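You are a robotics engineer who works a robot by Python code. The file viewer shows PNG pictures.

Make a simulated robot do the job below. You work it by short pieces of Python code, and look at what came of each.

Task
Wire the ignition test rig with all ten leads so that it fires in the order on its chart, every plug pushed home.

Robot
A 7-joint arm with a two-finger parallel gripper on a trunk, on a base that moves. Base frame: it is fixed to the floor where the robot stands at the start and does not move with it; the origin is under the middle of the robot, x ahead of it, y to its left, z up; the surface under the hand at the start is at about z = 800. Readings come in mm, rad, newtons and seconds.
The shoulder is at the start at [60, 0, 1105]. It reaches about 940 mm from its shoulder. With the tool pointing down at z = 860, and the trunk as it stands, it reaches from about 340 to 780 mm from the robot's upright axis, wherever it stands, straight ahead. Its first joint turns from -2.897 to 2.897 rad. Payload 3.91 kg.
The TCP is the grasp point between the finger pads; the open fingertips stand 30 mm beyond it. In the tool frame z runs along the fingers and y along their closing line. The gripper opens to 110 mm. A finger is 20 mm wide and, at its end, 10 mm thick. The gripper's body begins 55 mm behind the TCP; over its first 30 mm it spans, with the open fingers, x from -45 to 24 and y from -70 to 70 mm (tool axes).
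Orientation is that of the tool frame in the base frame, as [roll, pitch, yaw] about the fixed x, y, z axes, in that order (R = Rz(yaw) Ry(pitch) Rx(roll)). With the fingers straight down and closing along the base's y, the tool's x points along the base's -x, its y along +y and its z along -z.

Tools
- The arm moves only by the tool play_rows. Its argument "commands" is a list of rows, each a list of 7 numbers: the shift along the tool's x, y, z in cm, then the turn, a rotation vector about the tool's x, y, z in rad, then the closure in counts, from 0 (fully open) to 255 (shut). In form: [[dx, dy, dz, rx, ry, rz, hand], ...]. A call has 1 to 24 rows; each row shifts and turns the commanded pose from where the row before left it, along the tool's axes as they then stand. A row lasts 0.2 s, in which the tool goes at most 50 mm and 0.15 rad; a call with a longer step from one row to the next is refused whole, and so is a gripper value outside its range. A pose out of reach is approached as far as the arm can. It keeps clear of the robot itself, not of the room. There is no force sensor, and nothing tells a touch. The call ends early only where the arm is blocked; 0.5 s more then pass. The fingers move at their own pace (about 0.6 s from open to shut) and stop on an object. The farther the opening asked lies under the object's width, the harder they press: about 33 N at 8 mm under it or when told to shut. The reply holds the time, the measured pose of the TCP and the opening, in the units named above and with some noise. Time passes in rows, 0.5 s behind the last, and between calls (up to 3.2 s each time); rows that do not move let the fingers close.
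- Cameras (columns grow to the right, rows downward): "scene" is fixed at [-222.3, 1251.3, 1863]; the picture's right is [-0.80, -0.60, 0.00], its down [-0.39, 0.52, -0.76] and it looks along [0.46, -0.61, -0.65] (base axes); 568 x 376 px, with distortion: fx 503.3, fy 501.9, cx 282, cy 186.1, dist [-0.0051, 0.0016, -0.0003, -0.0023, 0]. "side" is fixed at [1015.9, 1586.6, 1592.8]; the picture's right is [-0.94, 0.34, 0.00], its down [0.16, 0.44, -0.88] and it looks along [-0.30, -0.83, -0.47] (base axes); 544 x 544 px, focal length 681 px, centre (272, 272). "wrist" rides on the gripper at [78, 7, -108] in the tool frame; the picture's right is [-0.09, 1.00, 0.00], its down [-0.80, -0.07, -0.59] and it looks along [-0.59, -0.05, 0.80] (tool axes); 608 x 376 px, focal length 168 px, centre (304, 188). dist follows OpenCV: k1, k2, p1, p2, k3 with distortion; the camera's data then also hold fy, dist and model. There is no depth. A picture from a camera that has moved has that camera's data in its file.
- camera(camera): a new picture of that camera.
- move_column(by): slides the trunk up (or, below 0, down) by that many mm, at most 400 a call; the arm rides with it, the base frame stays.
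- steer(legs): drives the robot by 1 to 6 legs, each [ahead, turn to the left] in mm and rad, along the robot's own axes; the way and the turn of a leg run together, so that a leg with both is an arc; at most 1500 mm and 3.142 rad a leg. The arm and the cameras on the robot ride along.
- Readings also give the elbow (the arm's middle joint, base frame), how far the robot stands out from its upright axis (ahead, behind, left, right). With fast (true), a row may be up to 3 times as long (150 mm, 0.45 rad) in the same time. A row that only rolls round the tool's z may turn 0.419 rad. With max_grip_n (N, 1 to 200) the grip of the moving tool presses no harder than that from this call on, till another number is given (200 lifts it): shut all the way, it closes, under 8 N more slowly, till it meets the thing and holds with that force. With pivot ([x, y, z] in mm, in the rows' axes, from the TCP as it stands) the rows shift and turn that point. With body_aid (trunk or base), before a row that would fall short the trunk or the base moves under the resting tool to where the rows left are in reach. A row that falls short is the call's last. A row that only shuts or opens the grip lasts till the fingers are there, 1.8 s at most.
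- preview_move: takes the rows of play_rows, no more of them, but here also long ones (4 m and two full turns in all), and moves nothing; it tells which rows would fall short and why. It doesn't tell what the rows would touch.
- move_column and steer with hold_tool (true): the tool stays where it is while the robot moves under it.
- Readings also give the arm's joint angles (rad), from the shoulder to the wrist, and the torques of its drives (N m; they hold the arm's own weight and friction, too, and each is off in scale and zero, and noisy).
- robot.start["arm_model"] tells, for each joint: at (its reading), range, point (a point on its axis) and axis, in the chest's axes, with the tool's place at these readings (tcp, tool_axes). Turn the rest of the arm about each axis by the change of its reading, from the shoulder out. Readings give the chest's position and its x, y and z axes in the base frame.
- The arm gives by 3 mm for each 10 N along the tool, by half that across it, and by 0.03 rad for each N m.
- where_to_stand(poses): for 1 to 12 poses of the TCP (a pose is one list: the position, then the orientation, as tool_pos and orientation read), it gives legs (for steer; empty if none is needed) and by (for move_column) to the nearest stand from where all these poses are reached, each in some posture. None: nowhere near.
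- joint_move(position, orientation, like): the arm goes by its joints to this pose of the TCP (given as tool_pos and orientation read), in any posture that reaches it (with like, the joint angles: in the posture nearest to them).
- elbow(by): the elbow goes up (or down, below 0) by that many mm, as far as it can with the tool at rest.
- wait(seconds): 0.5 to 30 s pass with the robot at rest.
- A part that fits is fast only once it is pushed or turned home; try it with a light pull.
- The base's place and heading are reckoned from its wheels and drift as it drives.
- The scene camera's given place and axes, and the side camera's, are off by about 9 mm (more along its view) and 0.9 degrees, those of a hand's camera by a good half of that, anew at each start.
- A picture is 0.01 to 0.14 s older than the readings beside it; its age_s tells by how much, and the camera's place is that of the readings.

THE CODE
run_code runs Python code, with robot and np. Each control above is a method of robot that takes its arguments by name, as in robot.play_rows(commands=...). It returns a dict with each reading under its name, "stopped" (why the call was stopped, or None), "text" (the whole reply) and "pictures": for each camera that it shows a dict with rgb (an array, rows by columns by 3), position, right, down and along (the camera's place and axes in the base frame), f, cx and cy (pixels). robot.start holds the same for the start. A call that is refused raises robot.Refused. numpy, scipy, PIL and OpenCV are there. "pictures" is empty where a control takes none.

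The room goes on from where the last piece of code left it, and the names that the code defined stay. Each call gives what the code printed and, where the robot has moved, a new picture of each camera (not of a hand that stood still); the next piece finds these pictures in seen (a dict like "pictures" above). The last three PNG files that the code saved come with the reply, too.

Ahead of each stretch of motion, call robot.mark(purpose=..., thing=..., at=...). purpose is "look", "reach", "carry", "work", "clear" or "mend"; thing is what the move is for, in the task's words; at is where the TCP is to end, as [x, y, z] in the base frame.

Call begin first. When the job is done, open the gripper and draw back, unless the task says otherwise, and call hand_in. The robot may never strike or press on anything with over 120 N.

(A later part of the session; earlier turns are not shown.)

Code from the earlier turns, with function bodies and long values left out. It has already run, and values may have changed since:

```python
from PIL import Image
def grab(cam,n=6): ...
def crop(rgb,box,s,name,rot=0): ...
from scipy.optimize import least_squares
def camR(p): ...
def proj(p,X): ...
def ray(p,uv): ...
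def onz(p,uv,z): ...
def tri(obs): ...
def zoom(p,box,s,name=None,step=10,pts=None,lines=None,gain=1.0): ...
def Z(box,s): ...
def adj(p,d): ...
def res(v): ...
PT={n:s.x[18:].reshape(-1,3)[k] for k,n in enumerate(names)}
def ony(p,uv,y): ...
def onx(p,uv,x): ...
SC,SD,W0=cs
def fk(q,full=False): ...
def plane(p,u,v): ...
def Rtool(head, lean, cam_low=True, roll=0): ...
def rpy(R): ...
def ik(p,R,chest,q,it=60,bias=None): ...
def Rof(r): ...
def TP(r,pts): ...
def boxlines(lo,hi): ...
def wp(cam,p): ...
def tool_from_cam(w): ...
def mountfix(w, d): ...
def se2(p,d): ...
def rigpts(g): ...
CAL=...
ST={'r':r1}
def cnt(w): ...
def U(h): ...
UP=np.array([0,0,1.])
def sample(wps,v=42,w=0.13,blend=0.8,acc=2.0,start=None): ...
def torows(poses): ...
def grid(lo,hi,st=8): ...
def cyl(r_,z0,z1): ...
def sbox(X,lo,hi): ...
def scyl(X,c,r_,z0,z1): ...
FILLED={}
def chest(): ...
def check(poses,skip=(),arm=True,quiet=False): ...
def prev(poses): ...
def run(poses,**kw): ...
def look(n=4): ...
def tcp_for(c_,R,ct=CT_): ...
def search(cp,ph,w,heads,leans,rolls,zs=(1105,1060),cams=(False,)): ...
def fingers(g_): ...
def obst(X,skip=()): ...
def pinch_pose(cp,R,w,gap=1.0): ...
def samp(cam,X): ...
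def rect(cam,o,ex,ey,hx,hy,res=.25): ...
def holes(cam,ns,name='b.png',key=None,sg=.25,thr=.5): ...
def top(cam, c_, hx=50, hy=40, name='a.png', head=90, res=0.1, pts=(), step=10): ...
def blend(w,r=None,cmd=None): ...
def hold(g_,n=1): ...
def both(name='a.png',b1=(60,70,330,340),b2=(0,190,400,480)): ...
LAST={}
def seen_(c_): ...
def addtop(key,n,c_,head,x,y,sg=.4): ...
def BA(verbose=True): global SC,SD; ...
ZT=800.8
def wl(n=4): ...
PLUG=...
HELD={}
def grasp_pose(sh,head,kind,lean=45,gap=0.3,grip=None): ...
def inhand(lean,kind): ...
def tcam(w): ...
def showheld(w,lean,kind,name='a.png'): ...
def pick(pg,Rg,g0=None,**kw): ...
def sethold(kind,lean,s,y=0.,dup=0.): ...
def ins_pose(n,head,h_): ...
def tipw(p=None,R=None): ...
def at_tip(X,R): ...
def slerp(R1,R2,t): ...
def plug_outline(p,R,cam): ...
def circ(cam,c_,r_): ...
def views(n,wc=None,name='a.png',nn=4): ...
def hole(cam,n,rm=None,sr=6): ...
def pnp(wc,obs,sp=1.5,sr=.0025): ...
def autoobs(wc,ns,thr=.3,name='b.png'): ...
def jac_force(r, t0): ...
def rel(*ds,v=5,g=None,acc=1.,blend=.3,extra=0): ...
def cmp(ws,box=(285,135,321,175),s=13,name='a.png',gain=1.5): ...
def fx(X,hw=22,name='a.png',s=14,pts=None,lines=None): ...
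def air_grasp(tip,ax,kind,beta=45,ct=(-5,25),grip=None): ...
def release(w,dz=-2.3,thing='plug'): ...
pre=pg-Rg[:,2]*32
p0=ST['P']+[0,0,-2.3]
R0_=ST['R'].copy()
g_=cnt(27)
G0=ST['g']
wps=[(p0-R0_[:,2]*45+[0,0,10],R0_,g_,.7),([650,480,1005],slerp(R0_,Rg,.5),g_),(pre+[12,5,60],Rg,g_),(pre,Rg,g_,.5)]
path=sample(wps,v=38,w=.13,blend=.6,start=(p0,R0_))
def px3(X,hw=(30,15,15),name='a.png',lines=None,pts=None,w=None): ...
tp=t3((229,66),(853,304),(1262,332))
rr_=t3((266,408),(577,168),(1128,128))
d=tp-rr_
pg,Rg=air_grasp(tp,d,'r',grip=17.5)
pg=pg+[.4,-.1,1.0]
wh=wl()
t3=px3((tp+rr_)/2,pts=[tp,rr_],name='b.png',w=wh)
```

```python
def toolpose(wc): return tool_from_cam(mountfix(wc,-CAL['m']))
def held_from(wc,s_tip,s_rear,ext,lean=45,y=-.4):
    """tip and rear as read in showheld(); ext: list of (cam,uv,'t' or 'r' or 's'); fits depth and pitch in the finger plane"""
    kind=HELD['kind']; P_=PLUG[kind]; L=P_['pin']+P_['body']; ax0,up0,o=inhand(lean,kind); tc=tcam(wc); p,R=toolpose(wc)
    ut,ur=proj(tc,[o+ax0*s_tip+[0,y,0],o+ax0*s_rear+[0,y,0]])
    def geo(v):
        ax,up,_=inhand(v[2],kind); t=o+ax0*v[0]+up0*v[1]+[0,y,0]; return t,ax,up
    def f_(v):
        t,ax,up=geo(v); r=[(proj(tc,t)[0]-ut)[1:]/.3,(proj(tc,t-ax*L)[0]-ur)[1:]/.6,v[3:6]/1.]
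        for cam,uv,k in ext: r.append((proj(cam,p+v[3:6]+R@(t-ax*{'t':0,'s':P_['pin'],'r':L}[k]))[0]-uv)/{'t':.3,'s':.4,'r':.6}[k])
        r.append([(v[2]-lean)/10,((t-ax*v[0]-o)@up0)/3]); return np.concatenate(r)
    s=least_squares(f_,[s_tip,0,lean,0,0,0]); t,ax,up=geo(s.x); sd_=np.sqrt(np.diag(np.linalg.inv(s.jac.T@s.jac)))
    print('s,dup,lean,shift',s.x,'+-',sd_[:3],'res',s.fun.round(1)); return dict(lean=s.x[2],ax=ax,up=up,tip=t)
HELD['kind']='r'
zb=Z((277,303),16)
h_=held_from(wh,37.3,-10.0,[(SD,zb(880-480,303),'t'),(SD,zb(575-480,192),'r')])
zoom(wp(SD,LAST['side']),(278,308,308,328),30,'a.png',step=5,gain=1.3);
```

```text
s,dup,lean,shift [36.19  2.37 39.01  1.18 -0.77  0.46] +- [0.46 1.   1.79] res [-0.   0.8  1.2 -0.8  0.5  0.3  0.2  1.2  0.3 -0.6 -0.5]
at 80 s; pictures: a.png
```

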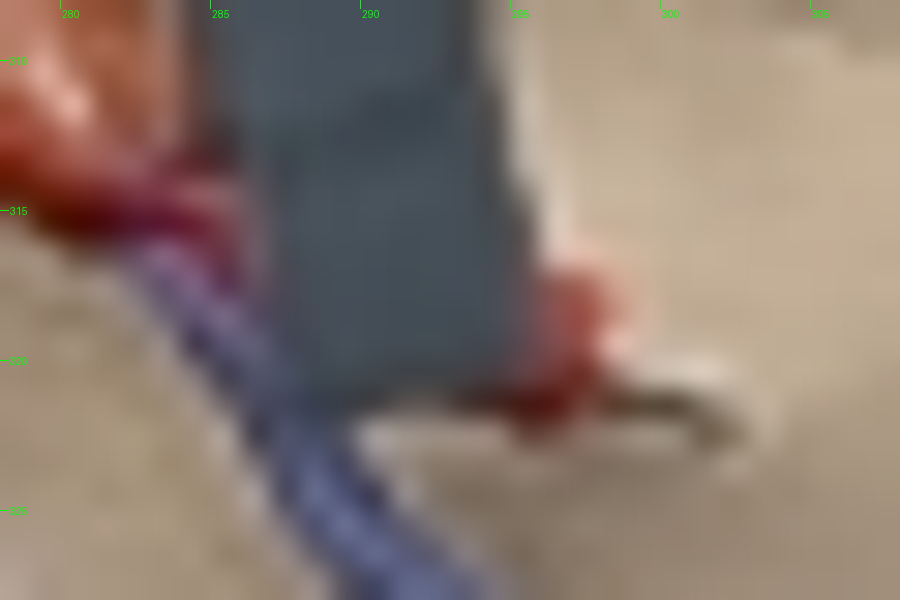

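```python
HELD.update(h_)
ph,Rh=ins_pose('CP',12,12)
p0=ST['P'].copy(); R0_=ST['R'].copy()
Ra=slerp(R0_,Rh,.3); Rb=slerp(R0_,Rh,.75)
wps=[(p0+[12,0,55],slerp(R0_,Rh,.1),255),(at_tip([575,365,945],Ra),Ra,255),(at_tip([690,250,965],Rb),Rb,255),(ph+[-12,0,45],Rh,255),(ph,Rh,255,.4)]
path=sample(wps,v=34,w=.12,blend=.8); check(path)
print([round(np.linalg.norm(p+R@(HELD['tip']-HELD['ax']*46)-PT['V']-[0,0,32])) for p,R,_ in path])
```

```text
18 rows; nearest [(('fing', 'table'), (21.3, 0)), (('fing', 'CT'), (30.7, 17)), (('fing', 'plate'), (32.6, 0)), (('fing', 'CP'), (33.3, 17)), (('body', 'cap'), (38.9, 0)), (('fing', 'coil'), (42.7, 17))]
 q end [ 1.11  1.18  1.14  1.92  0.79 -0.42 -1.83  0.02  0.  ] 
 min [ 0.58  0.75  1.    1.92  0.79 -0.91 -2.14  0.    0.  ] 
 max [ 1.13  1.18  1.27  2.12  2.11 -0.36 -1.83  0.03  0.02]  max step [0.07 0.11 0.06 0.05 0.26 0.11 0.14]
[259, 246, 231, 219, 212, 208, 206, 208, 214, 224, 233, 239, 245, 248, 247, 244, 243, 242]
at 80 s; pictures: none, as the robot has not moved
```

```python
robot.mark(purpose="carry",thing="red lead's other plug to the coil's + socket",at=[round(x) for x in ph])
run(path)
wc=views('CP'); showheld(wc,45,'r','c.png')
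ob=autoobs(wc,['CP','CT','W7','W8']); print(ob)
c_,p,R=pnp(wc,ob); print('tip',p+R@HELD['tip']-PT['CP'])
```

```text
t 84.2 cmd [765.48 200.67 941.33] err [-1.18  0.63 -3.53] [-0.18 -0.1   0.28] w 11.2 q [1.114, 1.203, 1.152, 1.916, 0.798, -0.436, -1.857] chest z 1106.6 elbow [345.5, -2.4, 1226.4]
tip est [-0.81  0.52 10.59]
{'CT': array([352.05, 141.41]), 'W7': array([169.43,  55.94]), 'W8': array([213.02, 112.65])}
pnp shift [-1.43 -0.48 -0.29  0.06  0.02 -0.02] sd [0.46 0.44 0.48] res {'CT': (0.0, 0.5), 'W7': (-0.1, 0.1), 'W8': (0.1, -0.3)}
tip [-2.26  0.05 10.27]
at 84 s; pictures: scene, wrist, side, a.png, c.png, b.png
```

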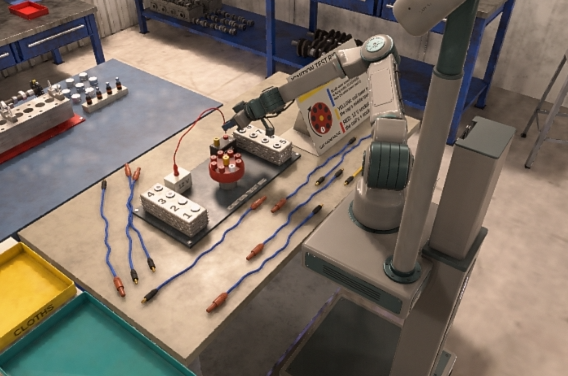

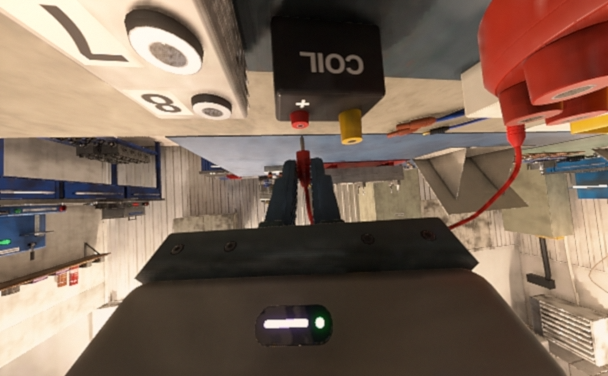

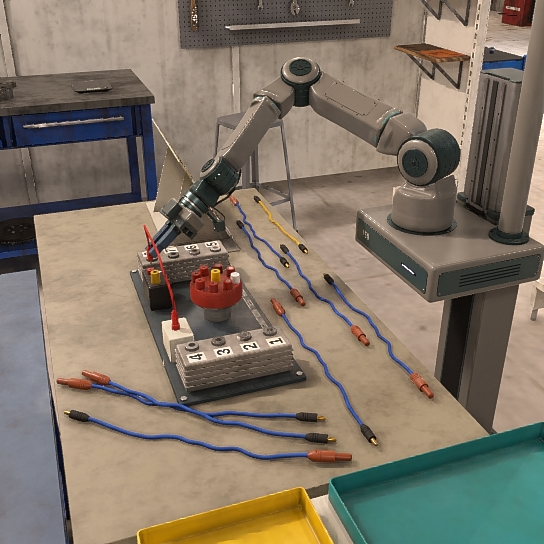

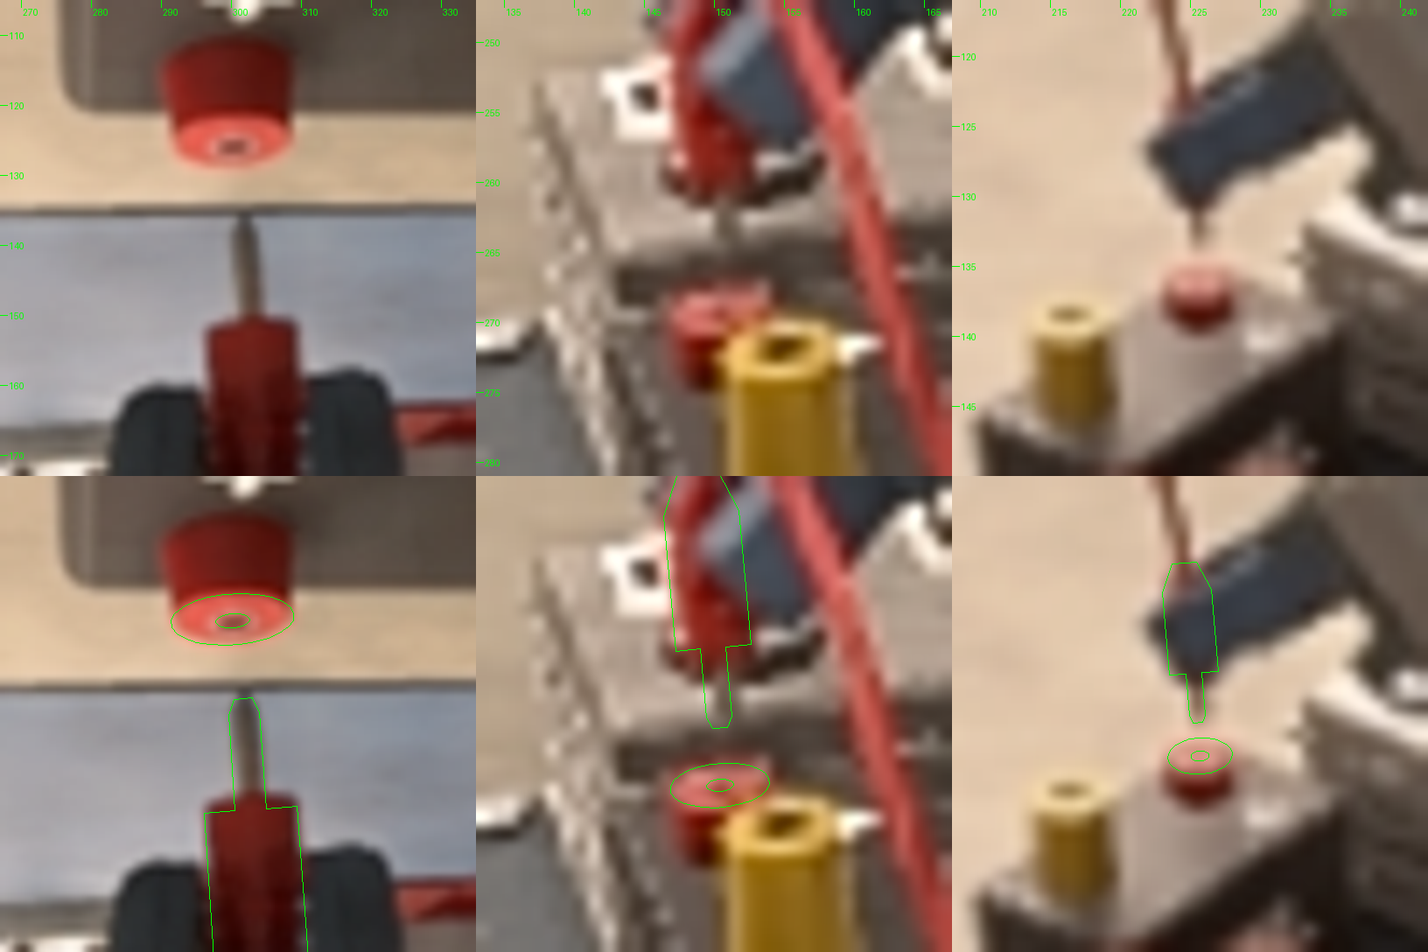

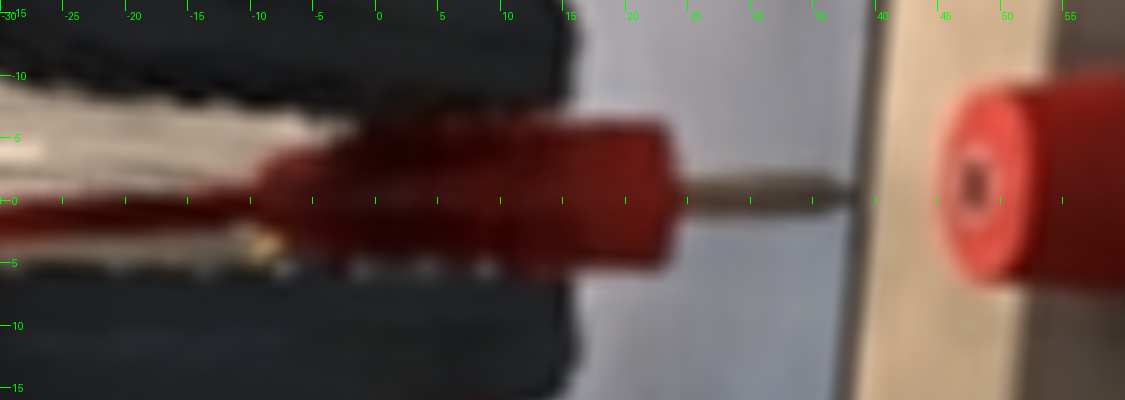

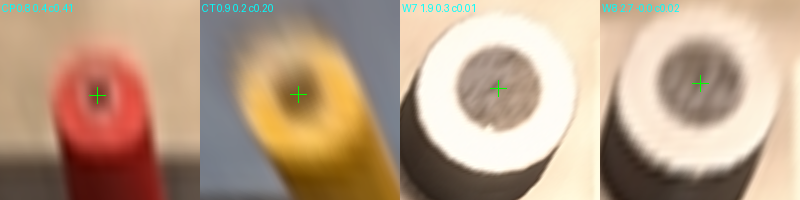

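```python
def err(): return np.array(ST['r']['tool_pos'])-ST['P']
def insert(n,off,push=7.5,pull=2.5,thing='plug',first=6.):
    P_=PLUG[HELD['kind']]; off=np.array(off,float); hd=ST['R'][:,2]*[1,1,0]; hd/=np.linalg.norm(hd)
    robot.mark(purpose="work",thing="press %s home"%thing,at=[round(x) for x in ST['P']-off-[0,0,P_['pin']]])
    t0=np.array(ST['r']['joint torques']); e0=err(); d1=max(off[2]-4,0.5)
    if not run(rel([-off[0],-off[1],-d1],[0,0,-(off[2]-d1+first),.8],v=4)): return
    e1=err(); F=jac_force(ST['r'],t0); print('entered: err change',e1-e0,'force',F); LAST['in']=wl(3)
    if e1[2]>0.8 or F[2]>5.5: print('RESISTS at the mouth'); return False
    base=np.clip(min(e0[2],e1[2])*.5+max(e0[2],e1[2])*.5-.2,-3.2,-1.2); INS.update(base=base,t0=t0,hd=hd,e1=e1,push=push)
    if not run(rel([0,0,-(P_['pin']-first),1.3],np.r_[hd[:2]*push*.25,-push,.8],v=4,extra=1)): return
    e2=err(); print('pressed: give',e2[2]-base,'force',jac_force(ST['r'],t0)); LAST['press']=wl(5)
    return pulltest(pull,thing)
INS={}
def pulltest(pull=2.5,thing='plug'):
    e2=err(); zs=ST['r']['tool_pos'][2]; up=e2[2]-INS['base']+pull
    robot.mark(purpose="work",thing="light pull on %s"%thing,at=[round(x) for x in ST['P']+[0,0,up]])
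    run(rel(np.r_[-INS['hd'][:2]*INS['push']*.25,up],v=4,extra=1))
    print('pull: hand rose',round(ST['r']['tool_pos'][2]-zs,2),'give',round(err()[2]-INS['base'],2),'force',jac_force(ST['r'],INS['t0'])); LAST['pull']=wl(5)
    v=proj(tcam(LAST['pull']),HELD['tip']-HELD['ax']*PLUG[HELD['kind']]['pin'])[0]; u,v=int(v[0]),int(v[1])
    cmp([LAST['in'],LAST['press'],LAST['pull']],box=(u-20,v-24,u+20,v+20),s=11,gain=1.4); return True
insert('CP',[-2.2,.25,10.2],thing="red plug in the coil's + socket")
```

```text
t 85.7 cmd [767.68 200.42 925.13] err [-1.08  0.18  0.47] [-0.02 -0.18  0.22] w 11.2 q [1.108, 1.239, 1.141, 1.904, 0.756, -0.438, -1.848] chest z 1106.6 elbow [350.6, -4.2, 1214.7]
entered: err change [ 0.1  -0.45  4.  ] force [0.31 0.87 2.75]
t 87.2 cmd [769.51 200.81 909.13] err [-2.61 -0.11  6.07] [-0.05 -0.89  0.34] w 11.2 q [1.114, 1.292, 1.152, 1.901, 0.707, -0.464, -1.85] chest z 1107.2 elbow [351.0, -12.9, 1199.5]
pressed: give 7.80000000000008 force [-1.94 -0.89 14.54]
t 88.3 cmd [767.68 200.42 919.43] err [ 0.22  0.38 -4.03] [-0.15  0.26  0.29] w 11.2 q [1.103, 1.26, 1.136, 1.899, 0.744, -0.45, -1.852] chest z 1106.9 elbow [350.4, -5.3, 1207.1]
pull: hand rose 0.2 give -2.3 force [-1.12 -0.81 -4.1 ]
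at 88 s; pictures: scene, wrist, side, a.png
```

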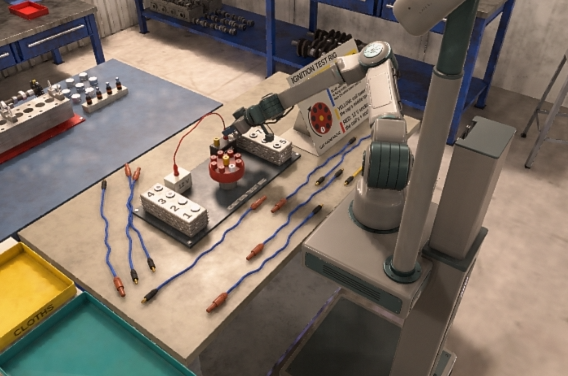

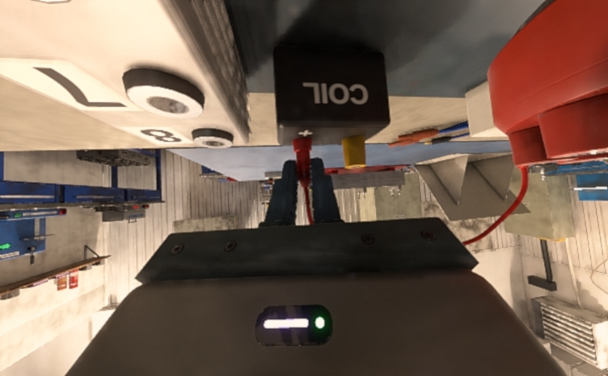

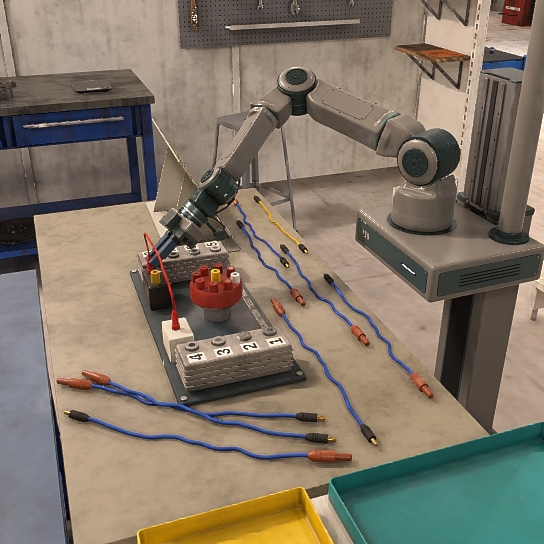

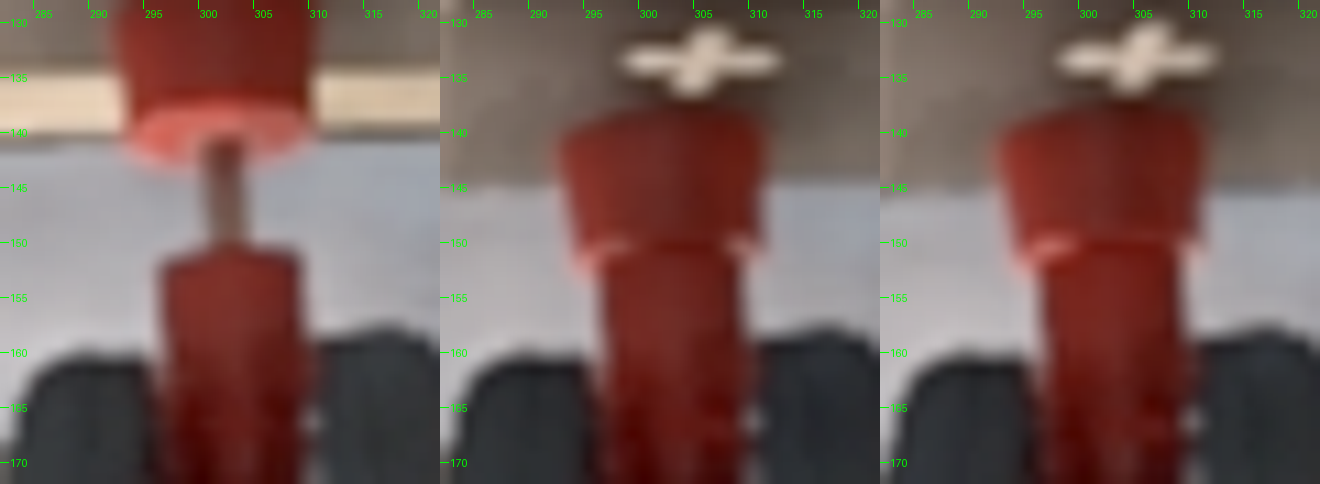

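```python
FILLED['CP']=(6,32)
def plan_leave(wps,w=28,dz=-2.3,back=45,v=40,wr=.135,blend=.7,w2=None,backdir=None,skip=()):
    p0=ST['P']+[0,0,dz]; R0_=ST['R'].copy(); g_=cnt(w); G0=ST['g']; ST['g']=g_
    first=(p0-R0_[:,2]*back+[0,0,8] if backdir is None else p0+np.array(backdir,float),R0_,g_,.7)
    W=[first]+[(x[0],x[1],cnt(w2 or w))+tuple(x[2:]) for x in wps]
    path=sample(W,v=v,w=wr,blend=blend,start=(p0,R0_)); ST['g']=G0; check(path,skip); return path
sh=PT['Y1t']-U(90)*15; pg,Rg=grasp_pose(sh,90,'k'); pre=pg-Rg[:,2]*12+UP*22; R0_=ST['R']
path=plan_leave([([600,170,1000],slerp(R0_,Rg,.25)),([420,90,950],slerp(R0_,Rg,.75)),(pre+[0,-5,22],Rg),(pre,Rg,.45)],w=27,w2=34)
print(pg)
```

```text
22 rows; nearest [(('fing', 'plugCP'), (7.2, 0)), (('fing', 'CP'), (16.3, 0)), (('fing', 'CT'), (19.0, 0)), (('fing', 'coil'), (23.5, 0)), (('fing', 'table'), (30.8, 21)), (('fing', 'blockR'), (31.1, 0))]
 q end [ 1.84  1.2   0.95  1.98  2.64 -1.11 -2.1   0.03  0.  ] 
 min [ 1.12  0.75  0.95  1.91  0.74 -1.12 -2.25  0.    0.  ] 
 max [ 1.86  1.25  1.34  2.26  2.65 -0.28 -1.79  0.04  0.01]  max step [0.09 0.14 0.08 0.07 0.37 0.1  0.24]
[362.47  54.83 829.38]
at 88 s; pictures: none, as the robot has not moved
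```

```python
def wik(p,R,q):
    c_,cR=chest(); return ik(cR.T@(p-c_),cR.T@R,np.zeros(3),q,it=120)
def wfk(q):
    c_,cR=chest(); p,R=fk(q); return cR@p+c_,cR@R
def simq(poses,q=None):
    q=np.array(ST['r']['joint angles']) if q is None else q
    for p,R,_ in poses: q=wik(p,R,q)[0]
    return q
def jmid(qa,qb,pa,pb,ts=(.25,.5,.75),bow=(0,0,0)):
    out=[]
    for t in ts:
        p,R=wfk(qa+(qb-qa)*t); out.append((pa+(pb-pa)*t+np.array(bow)*4*t*(1-t),R))
    return out
p0=ST['P']+[0,0,-2.3]; pa=p0-R0_[:,2]*45+[0,0,8]; qa=wik(pa,R0_,np.array(ST['r']['joint angles']))[0]
pb=pre+[0,-5,30]; qb,e1,e2=wik(pb,Rg,np.array([1.3,.8,.3,2.,.5,1.2,1.])); print(qa,qb,e1,e2)
path=plan_leave(jmid(qa,qb,pa,pb,bow=(0,0,70))+[(pb,Rg),(pre,Rg,.45)],w=27,w2=34)
```

```text
[ 1.2   1.17  1.19  2.02  0.78 -0.45 -1.83] [1.39 0.82 0.35 1.98 0.14 1.06 0.43] 0.02598880964444588 0.00019210092069996574
24 rows; nearest [(('fing', 'plugCP'), (7.2, 0)), (('fing', 'CP'), (16.0, 0)), (('fing', 'CT'), (18.9, 0)), (('fing', 'coil'), (23.3, 0)), (('fing', 'table'), (30.8, 23)), (('fing', 'blockR'), (31.0, 0))]
 q end [ 1.03  0.86 -0.09  1.98  0.46  1.09  0.1   0.02  0.  ] 
 min [ 1.02  0.51 -0.1   1.91  0.46 -0.45 -1.85  0.    0.  ] 
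 max [1.37 1.25 1.19 2.17 1.28 1.12 0.11 0.04 0.01]  max step [0.1  0.2  0.25 0.06 0.17 0.28 0.22]
at 88 s; pictures: none, as the robot has not moved
```

```python
release(27,thing="red plug in the coil's + socket")
robot.mark(purpose="reach",thing="yellow lead's plug",at=[round(x) for x in pg])
run(path)
wc=wl(); c0=np.r_[sh[:2],ZT+7.2]; top(wc,c0,45,22,'a.png',90,.08,step=5)
zoom(seen_('scene'),(150,85,280,200),6,'b.png'); zoom(seen_('side'),(125,205,255,345),5,'c.png');
```

```text
t 89.0 cmd [767.68 200.42 917.13] err [ 0.72  0.48 -1.83] [ 0.14 -0.03  0.23] w 27.4 q [1.107, 1.269, 1.14, 1.897, 0.733, -0.45, -1.847] chest z 1107.2 elbow [350.1, -7.4, 1208.2]
t 94.3 cmd [362.47  46.34 859.87] err [-0.87 -0.84 -1.17] [-0.02 -0.15  0.1 ] w 34.5 q [1.031, 0.857, -0.089, 1.981, 0.459, 1.086, 0.099] chest z 1106.1 elbow [315.2, 35.5, 1323.3]
at 94 s; pictures: scene, wrist, side, a.png, b.png, c.png
```

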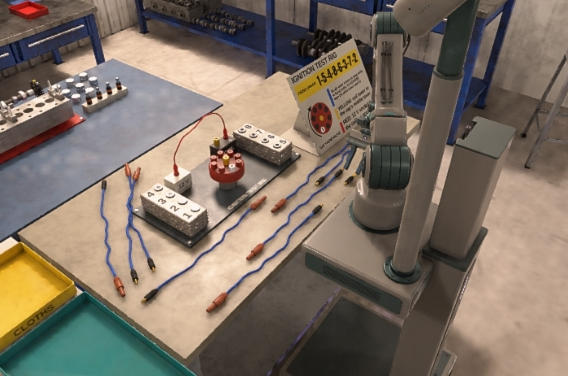

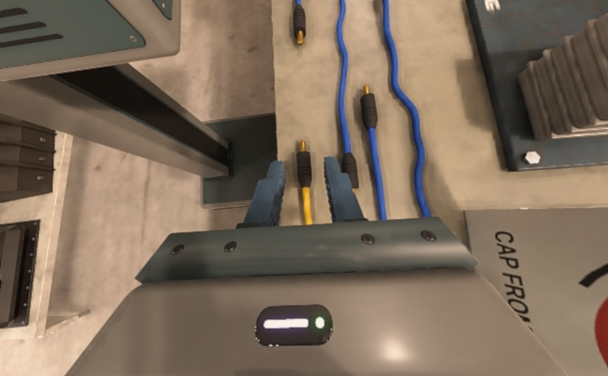

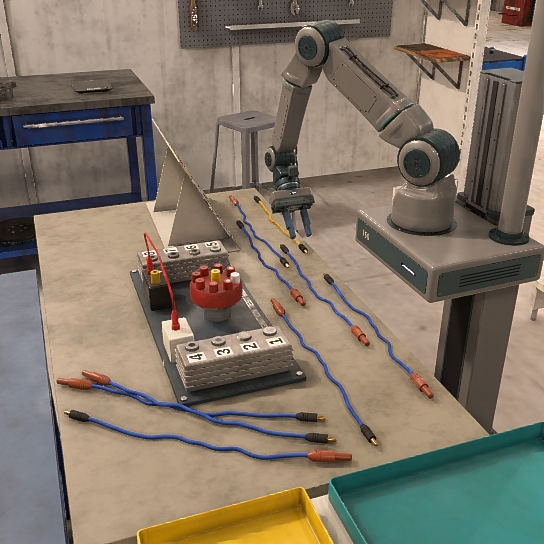

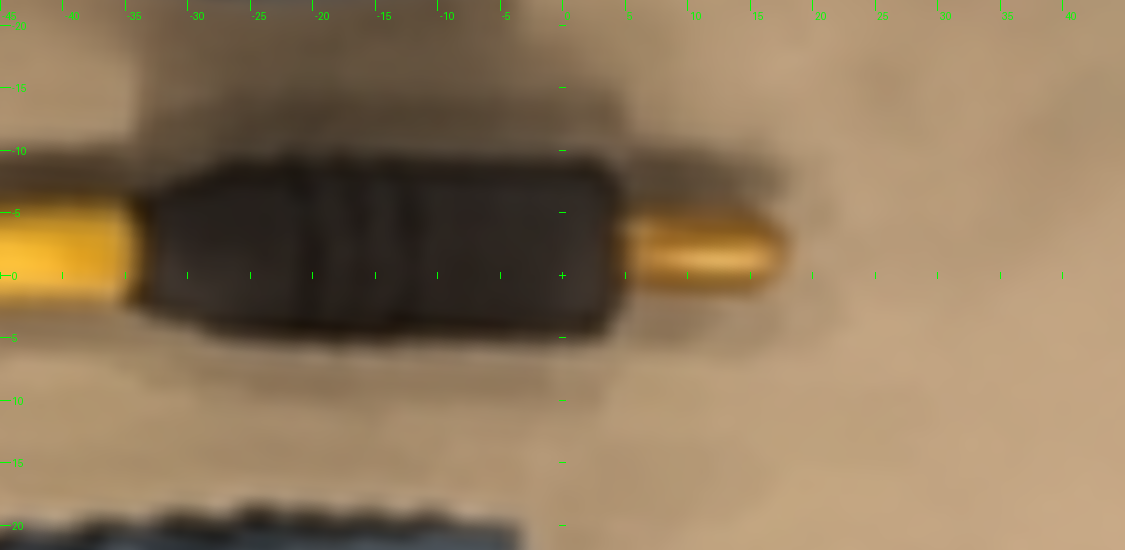

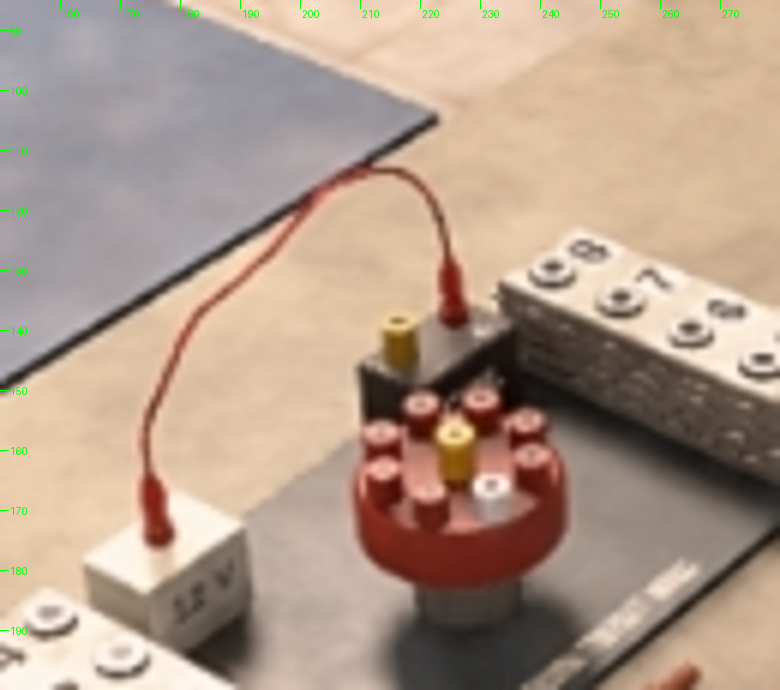

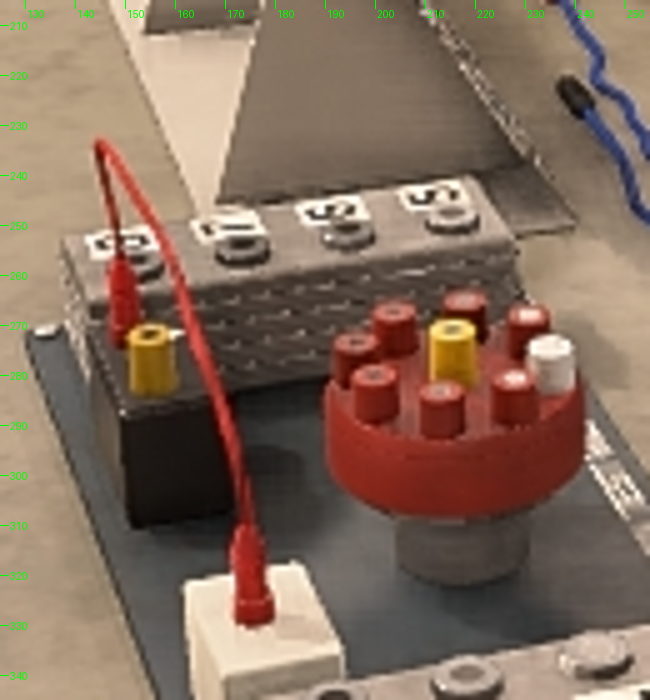

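```python
def bias(wc):
    return (toolpose(wc)[0]-ST['P'])*[1,1,0]
pg,Rg=grasp_pose(sh+U(90)*3.3+U(0)*-1.9,90,'k'); pg-=bias(wc)
pick(pg,Rg); wh=wl(); showheld(wh,45,'k')
sethold('k',45,35,-.4)
ph,Rh=ins_pose('TC',-60,10); p0=ST['P'].copy()
Ra=Rtool(90,30,False); Rb=Rtool(-88,5,True); Rc=Rtool(-75,35,True)
wps=[(p0+[5,25,45],Rtool(90,42,False),255),(at_tip([405,210,880],Ra),Ra,255),(at_tip([465,370,945],Rb),Rb,255),(at_tip([560,410,975],Rc),Rc,255),(ph+[-12,12,40],Rh,255),(ph,Rh,255,.4)]
path=sample(wps,v=36,w=.125,blend=.8); w_=check(path)
```

```text
[(('fing', 'table'), (0.3, 6)), (('body', 'table'), (35.7, 6)), (('body', 'chart'), (104.1, 4))]
t 96.1 cmd [361.12  58.79 829.38] err [ 0.28 -0.49 -1.08] [-0.02 -0.15  0.1 ] w 13.9 q [1.031, 0.92, -0.073, 1.995, 0.485, 1.014, 0.072] chest z 1106.1 elbow [318.4, 23.0, 1304.3]
torque change [-0.62  0.29  0.53  0.52  0.11 -0.14  0.06]
23 rows; nearest [(('fing', 'table'), (7.6, 0)), (('fing', 'TC'), (30.9, 22)), (('fing', 'T2'), (41.2, 22)), (('fing', 'T7'), (41.5, 22)), (('fing', 'T3'), (42.4, 22)), (('fing', 'T0'), (42.5, 22))]
 q end [-0.58  0.64 -0.28  1.94 -1.    0.75  2.25  0.01  0.  ] 
 min [-0.63  0.18 -0.28  1.94 -1.    0.48  0.08  0.    0.  ] 
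 max [1.02 0.89 0.01 2.5  0.6  1.   2.26 0.02 0.01]  max step [0.21 0.1  0.04 0.09 0.21 0.09 0.36]
at 96 s; pictures: scene, wrist, side, a.png
```

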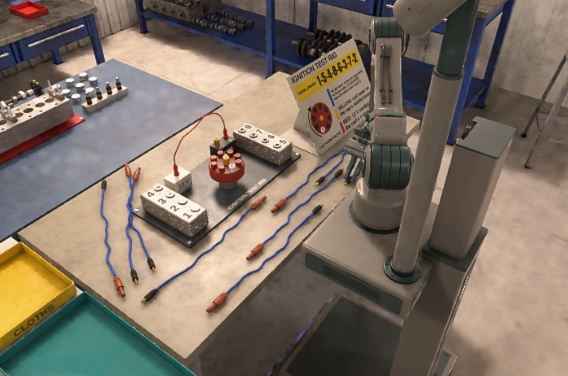

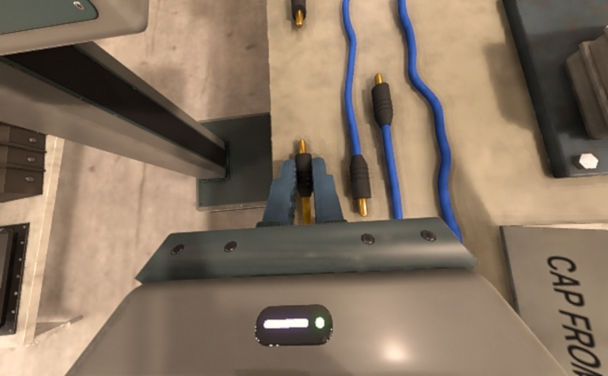

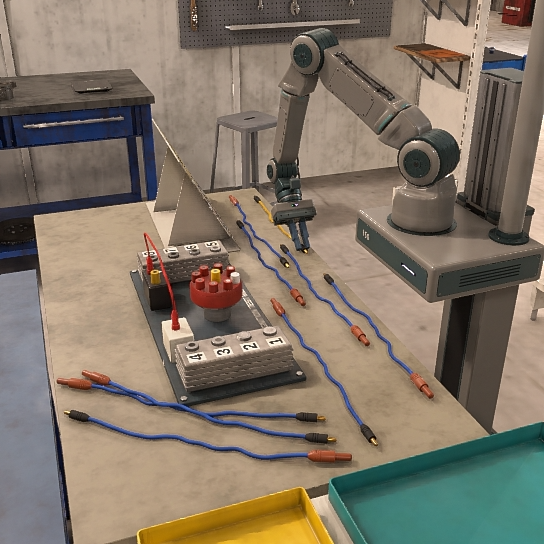

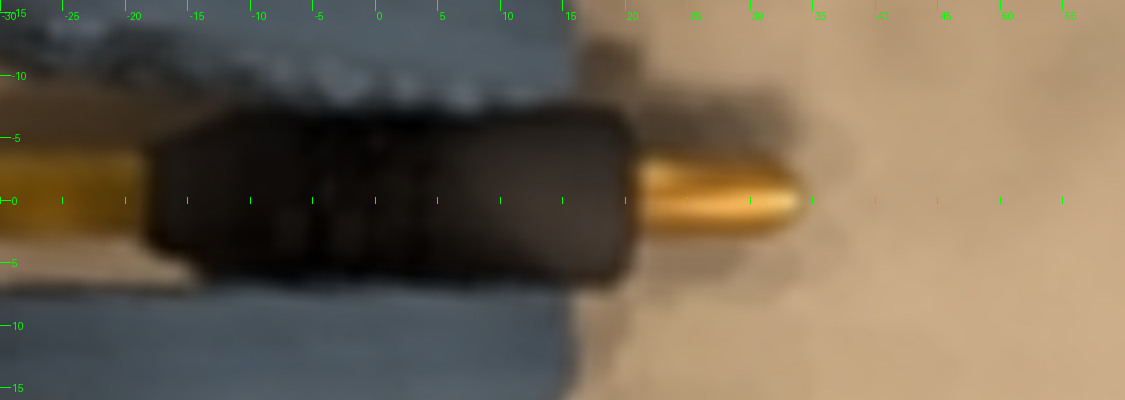

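```python
sethold('k',45,34.4,-.3)
robot.mark(purpose="carry",thing="yellow lead's plug to the cap's middle tower",at=[round(x) for x in ph])
run(path)
def hover(n,others,thr=.3):
    wc=views(n); ob=autoobs(wc,[n]+others,thr); c_,p,R=pnp(wc,ob); off=p+R@HELD['tip']-PT[n]; LAST['pnp']=c_
    a_=R@HELD['ax']; print('tip off',off,'axis tilt',np.degrees(a_[:2]))
    I=showheld(wc,45,HELD['kind'],None); B=Image.open('b.png'); im=Image.new('RGB',(max(I.width,B.width),I.height+B.height)); im.paste(I,(0,0)); im.paste(B,(0,I.height)); im.save('b.png'); return off
off=hover('TC',['T0','T1','T2','T3','T7'])
```

```text
t 101.1 cmd [660.68 353.01 978.62] err [-2.08 -1.01 -1.62] [ 0.11 -0.15  0.16] w 13.9 q [-0.574, 0.634, -0.274, 1.944, -1.016, 0.745, 2.265] chest z 1106.1 elbow [360.8, 431.6, 1390.2]
tip est [-1.26 -0.07  9.55]
pnp shift [ 0.46  1.48 -1.73  0.02 -0.03 -0.02] sd [0.43 0.54 0.51] res {'TC': (-0.2, 0.4), 'T0': (0.2, -0.5), 'T1': (0.1, -0.1), 'T2': (-0.1, -0.0), 'T3': (-0.0, 0.1), 'T7': (0.0, 0.1)}
tip off [-0.81  1.42  7.8 ] axis tilt [0.18 0.15]
at 101 s; pictures: scene, wrist, side, a.png, b.png
```

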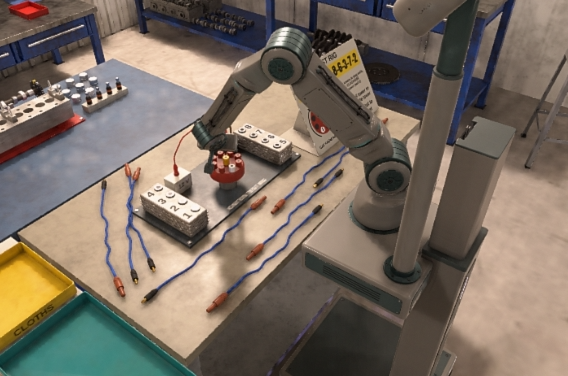

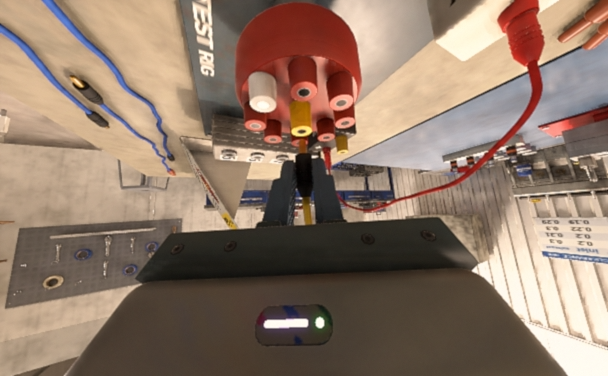

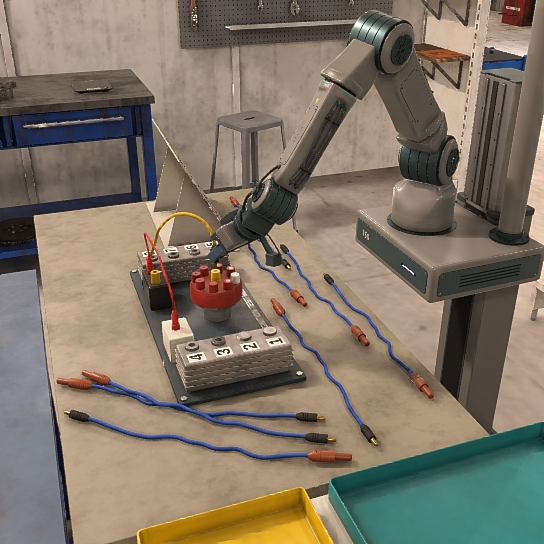

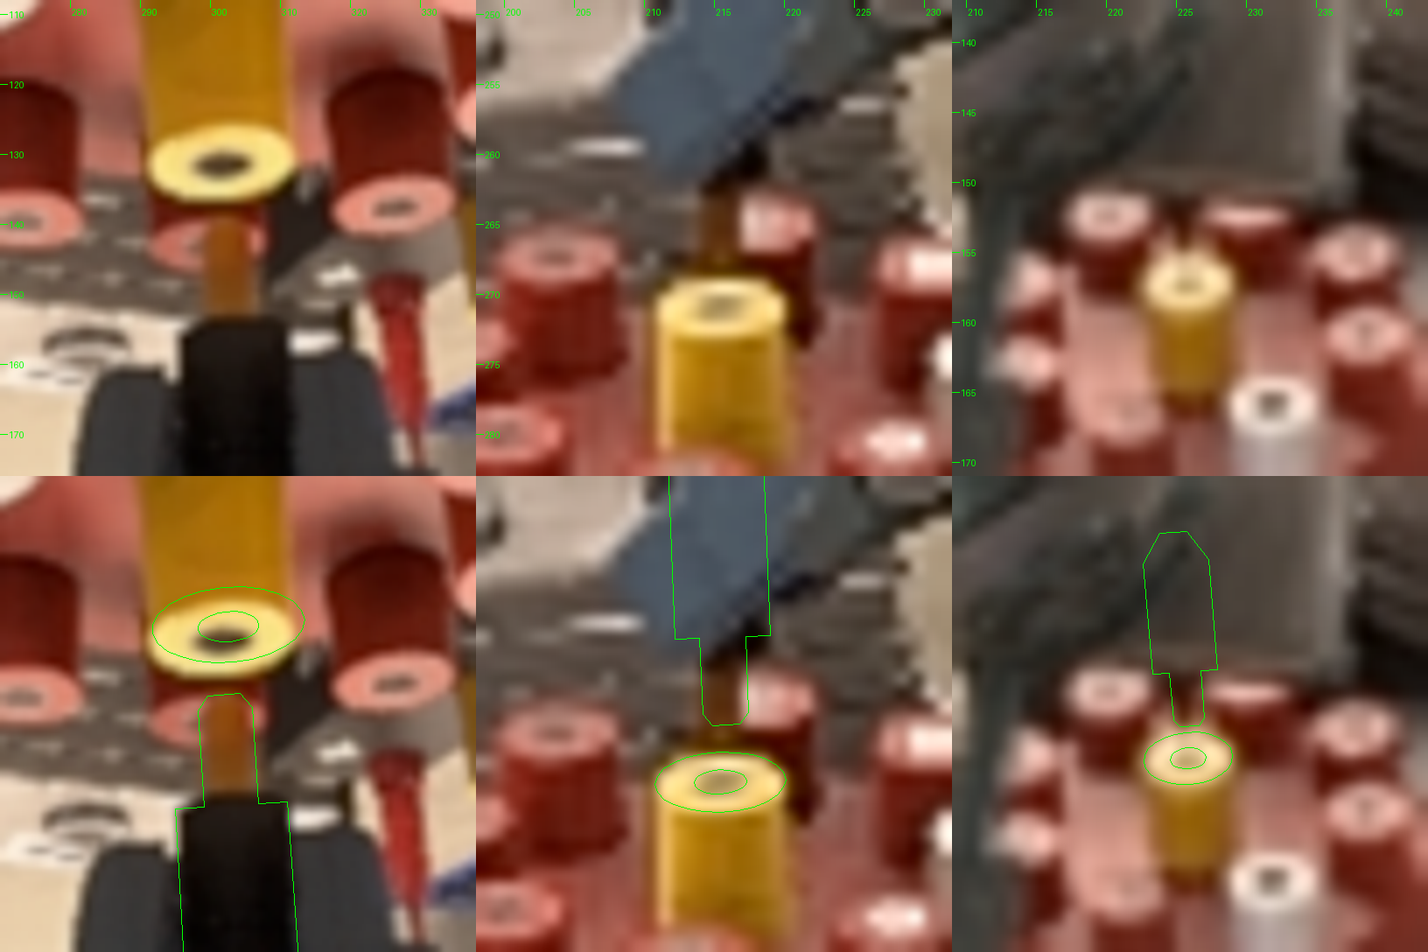

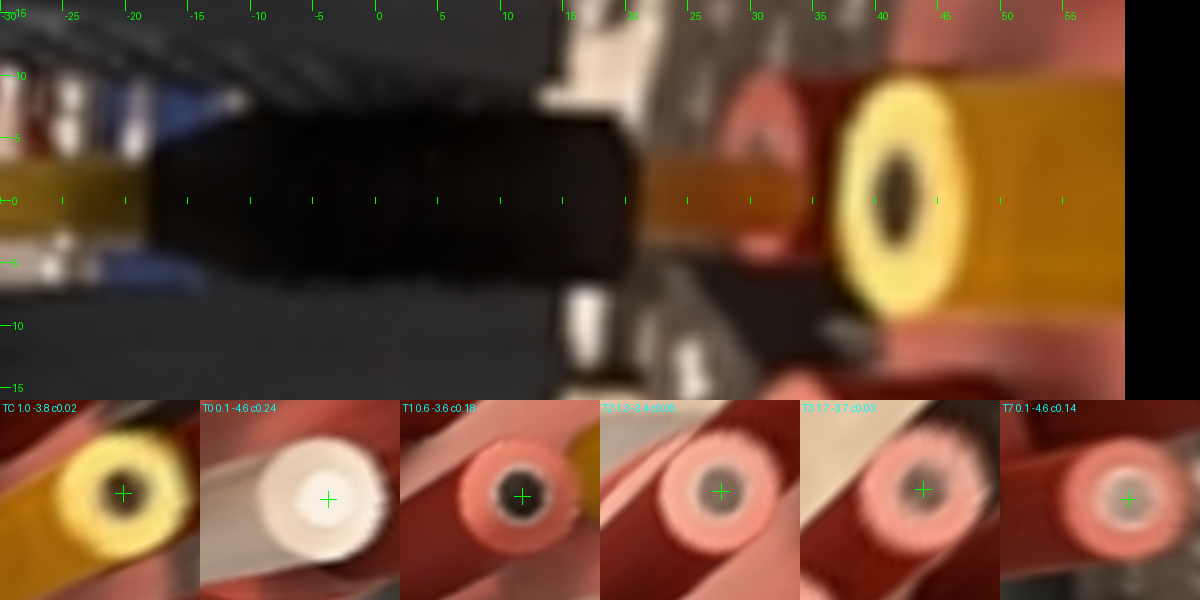

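```python
zoom(LAST['side'],(125,190,255,320),7,'a.png'); zoom(LAST['scene'],(170,60,320,190),7,'b.png'); zoom(LAST['w'],(150,110,420,240),5,'c.png',step=20);
```

```text
at 101 s; pictures: a.png, b.png, c.png
```

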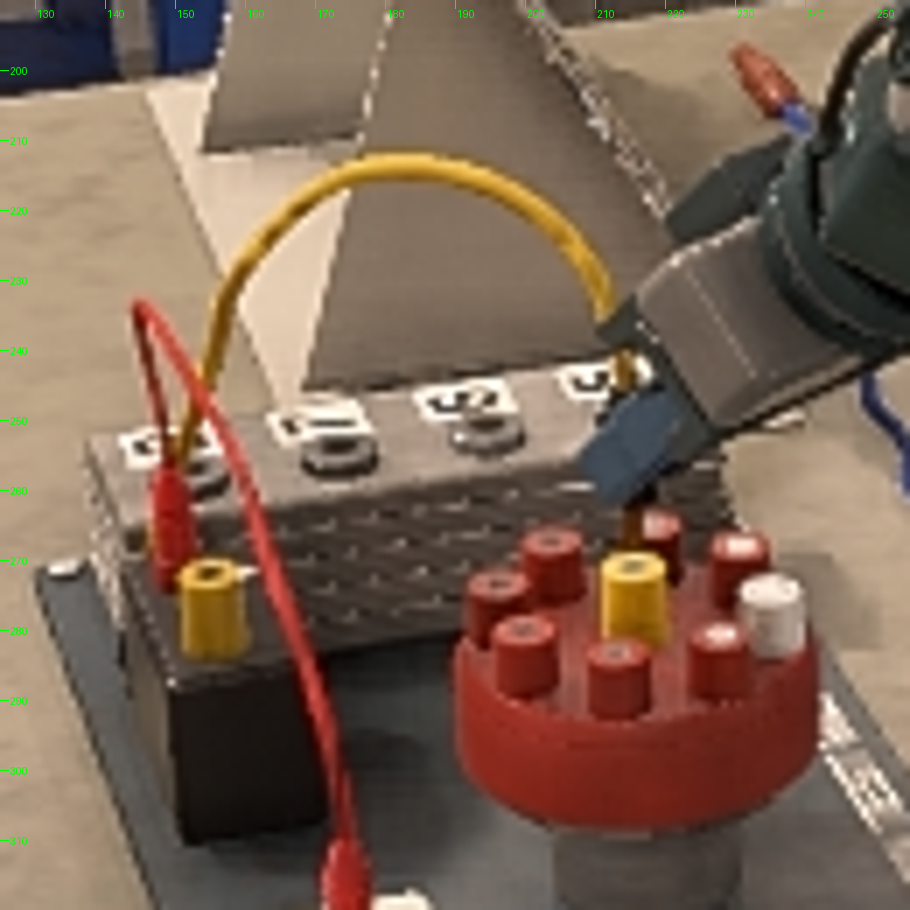

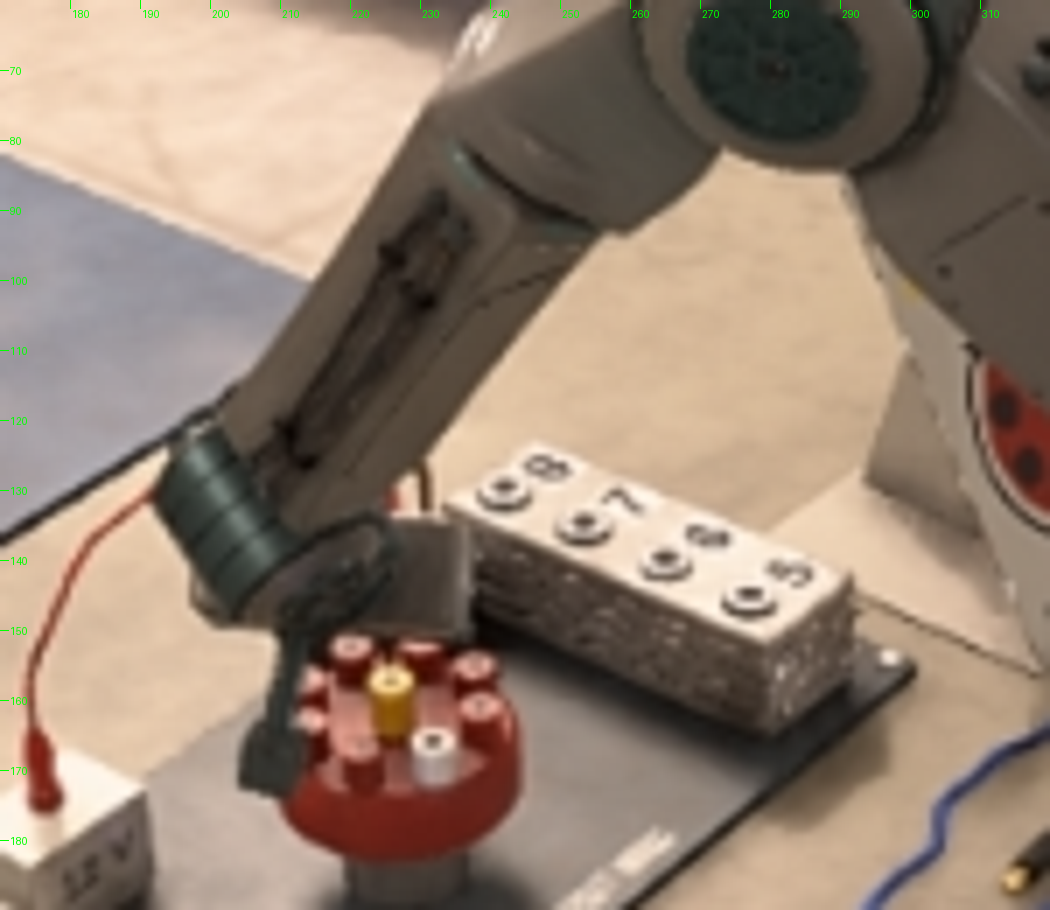

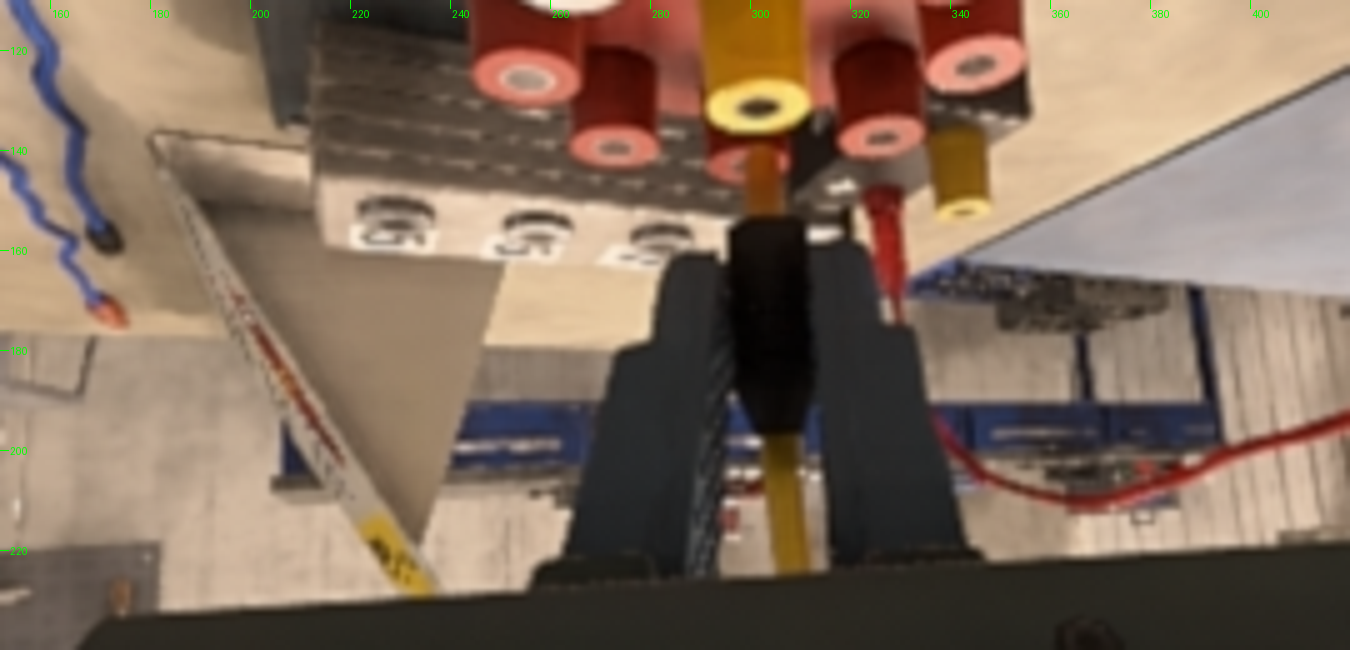

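```python
robot.mark(purpose="mend",thing="yellow lead's loose plug, out of the gap",at=[round(x) for x in ST['P']+[0,0,95]])
run(rel([0,0,95],v=16,acc=2,extra=2))
zoom(seen_('side'),(110,150,270,320),5.5,'a.png'); zoom(seen_('scene'),(170,60,320,190),6,'b.png');
```

```text
t 103.1 cmd [ 660.68  353.01 1073.62] err [-2.28  1.59 -1.52] [ 0.18 -0.16  0.2 ] w 13.9 q [-0.557, 0.452, -0.246, 1.894, -0.908, 0.899, 2.039] chest z 1106.1 elbow [318.2, 402.8, 1428.7]
at 104 s; pictures: scene, wrist, side, a.png, b.png
```

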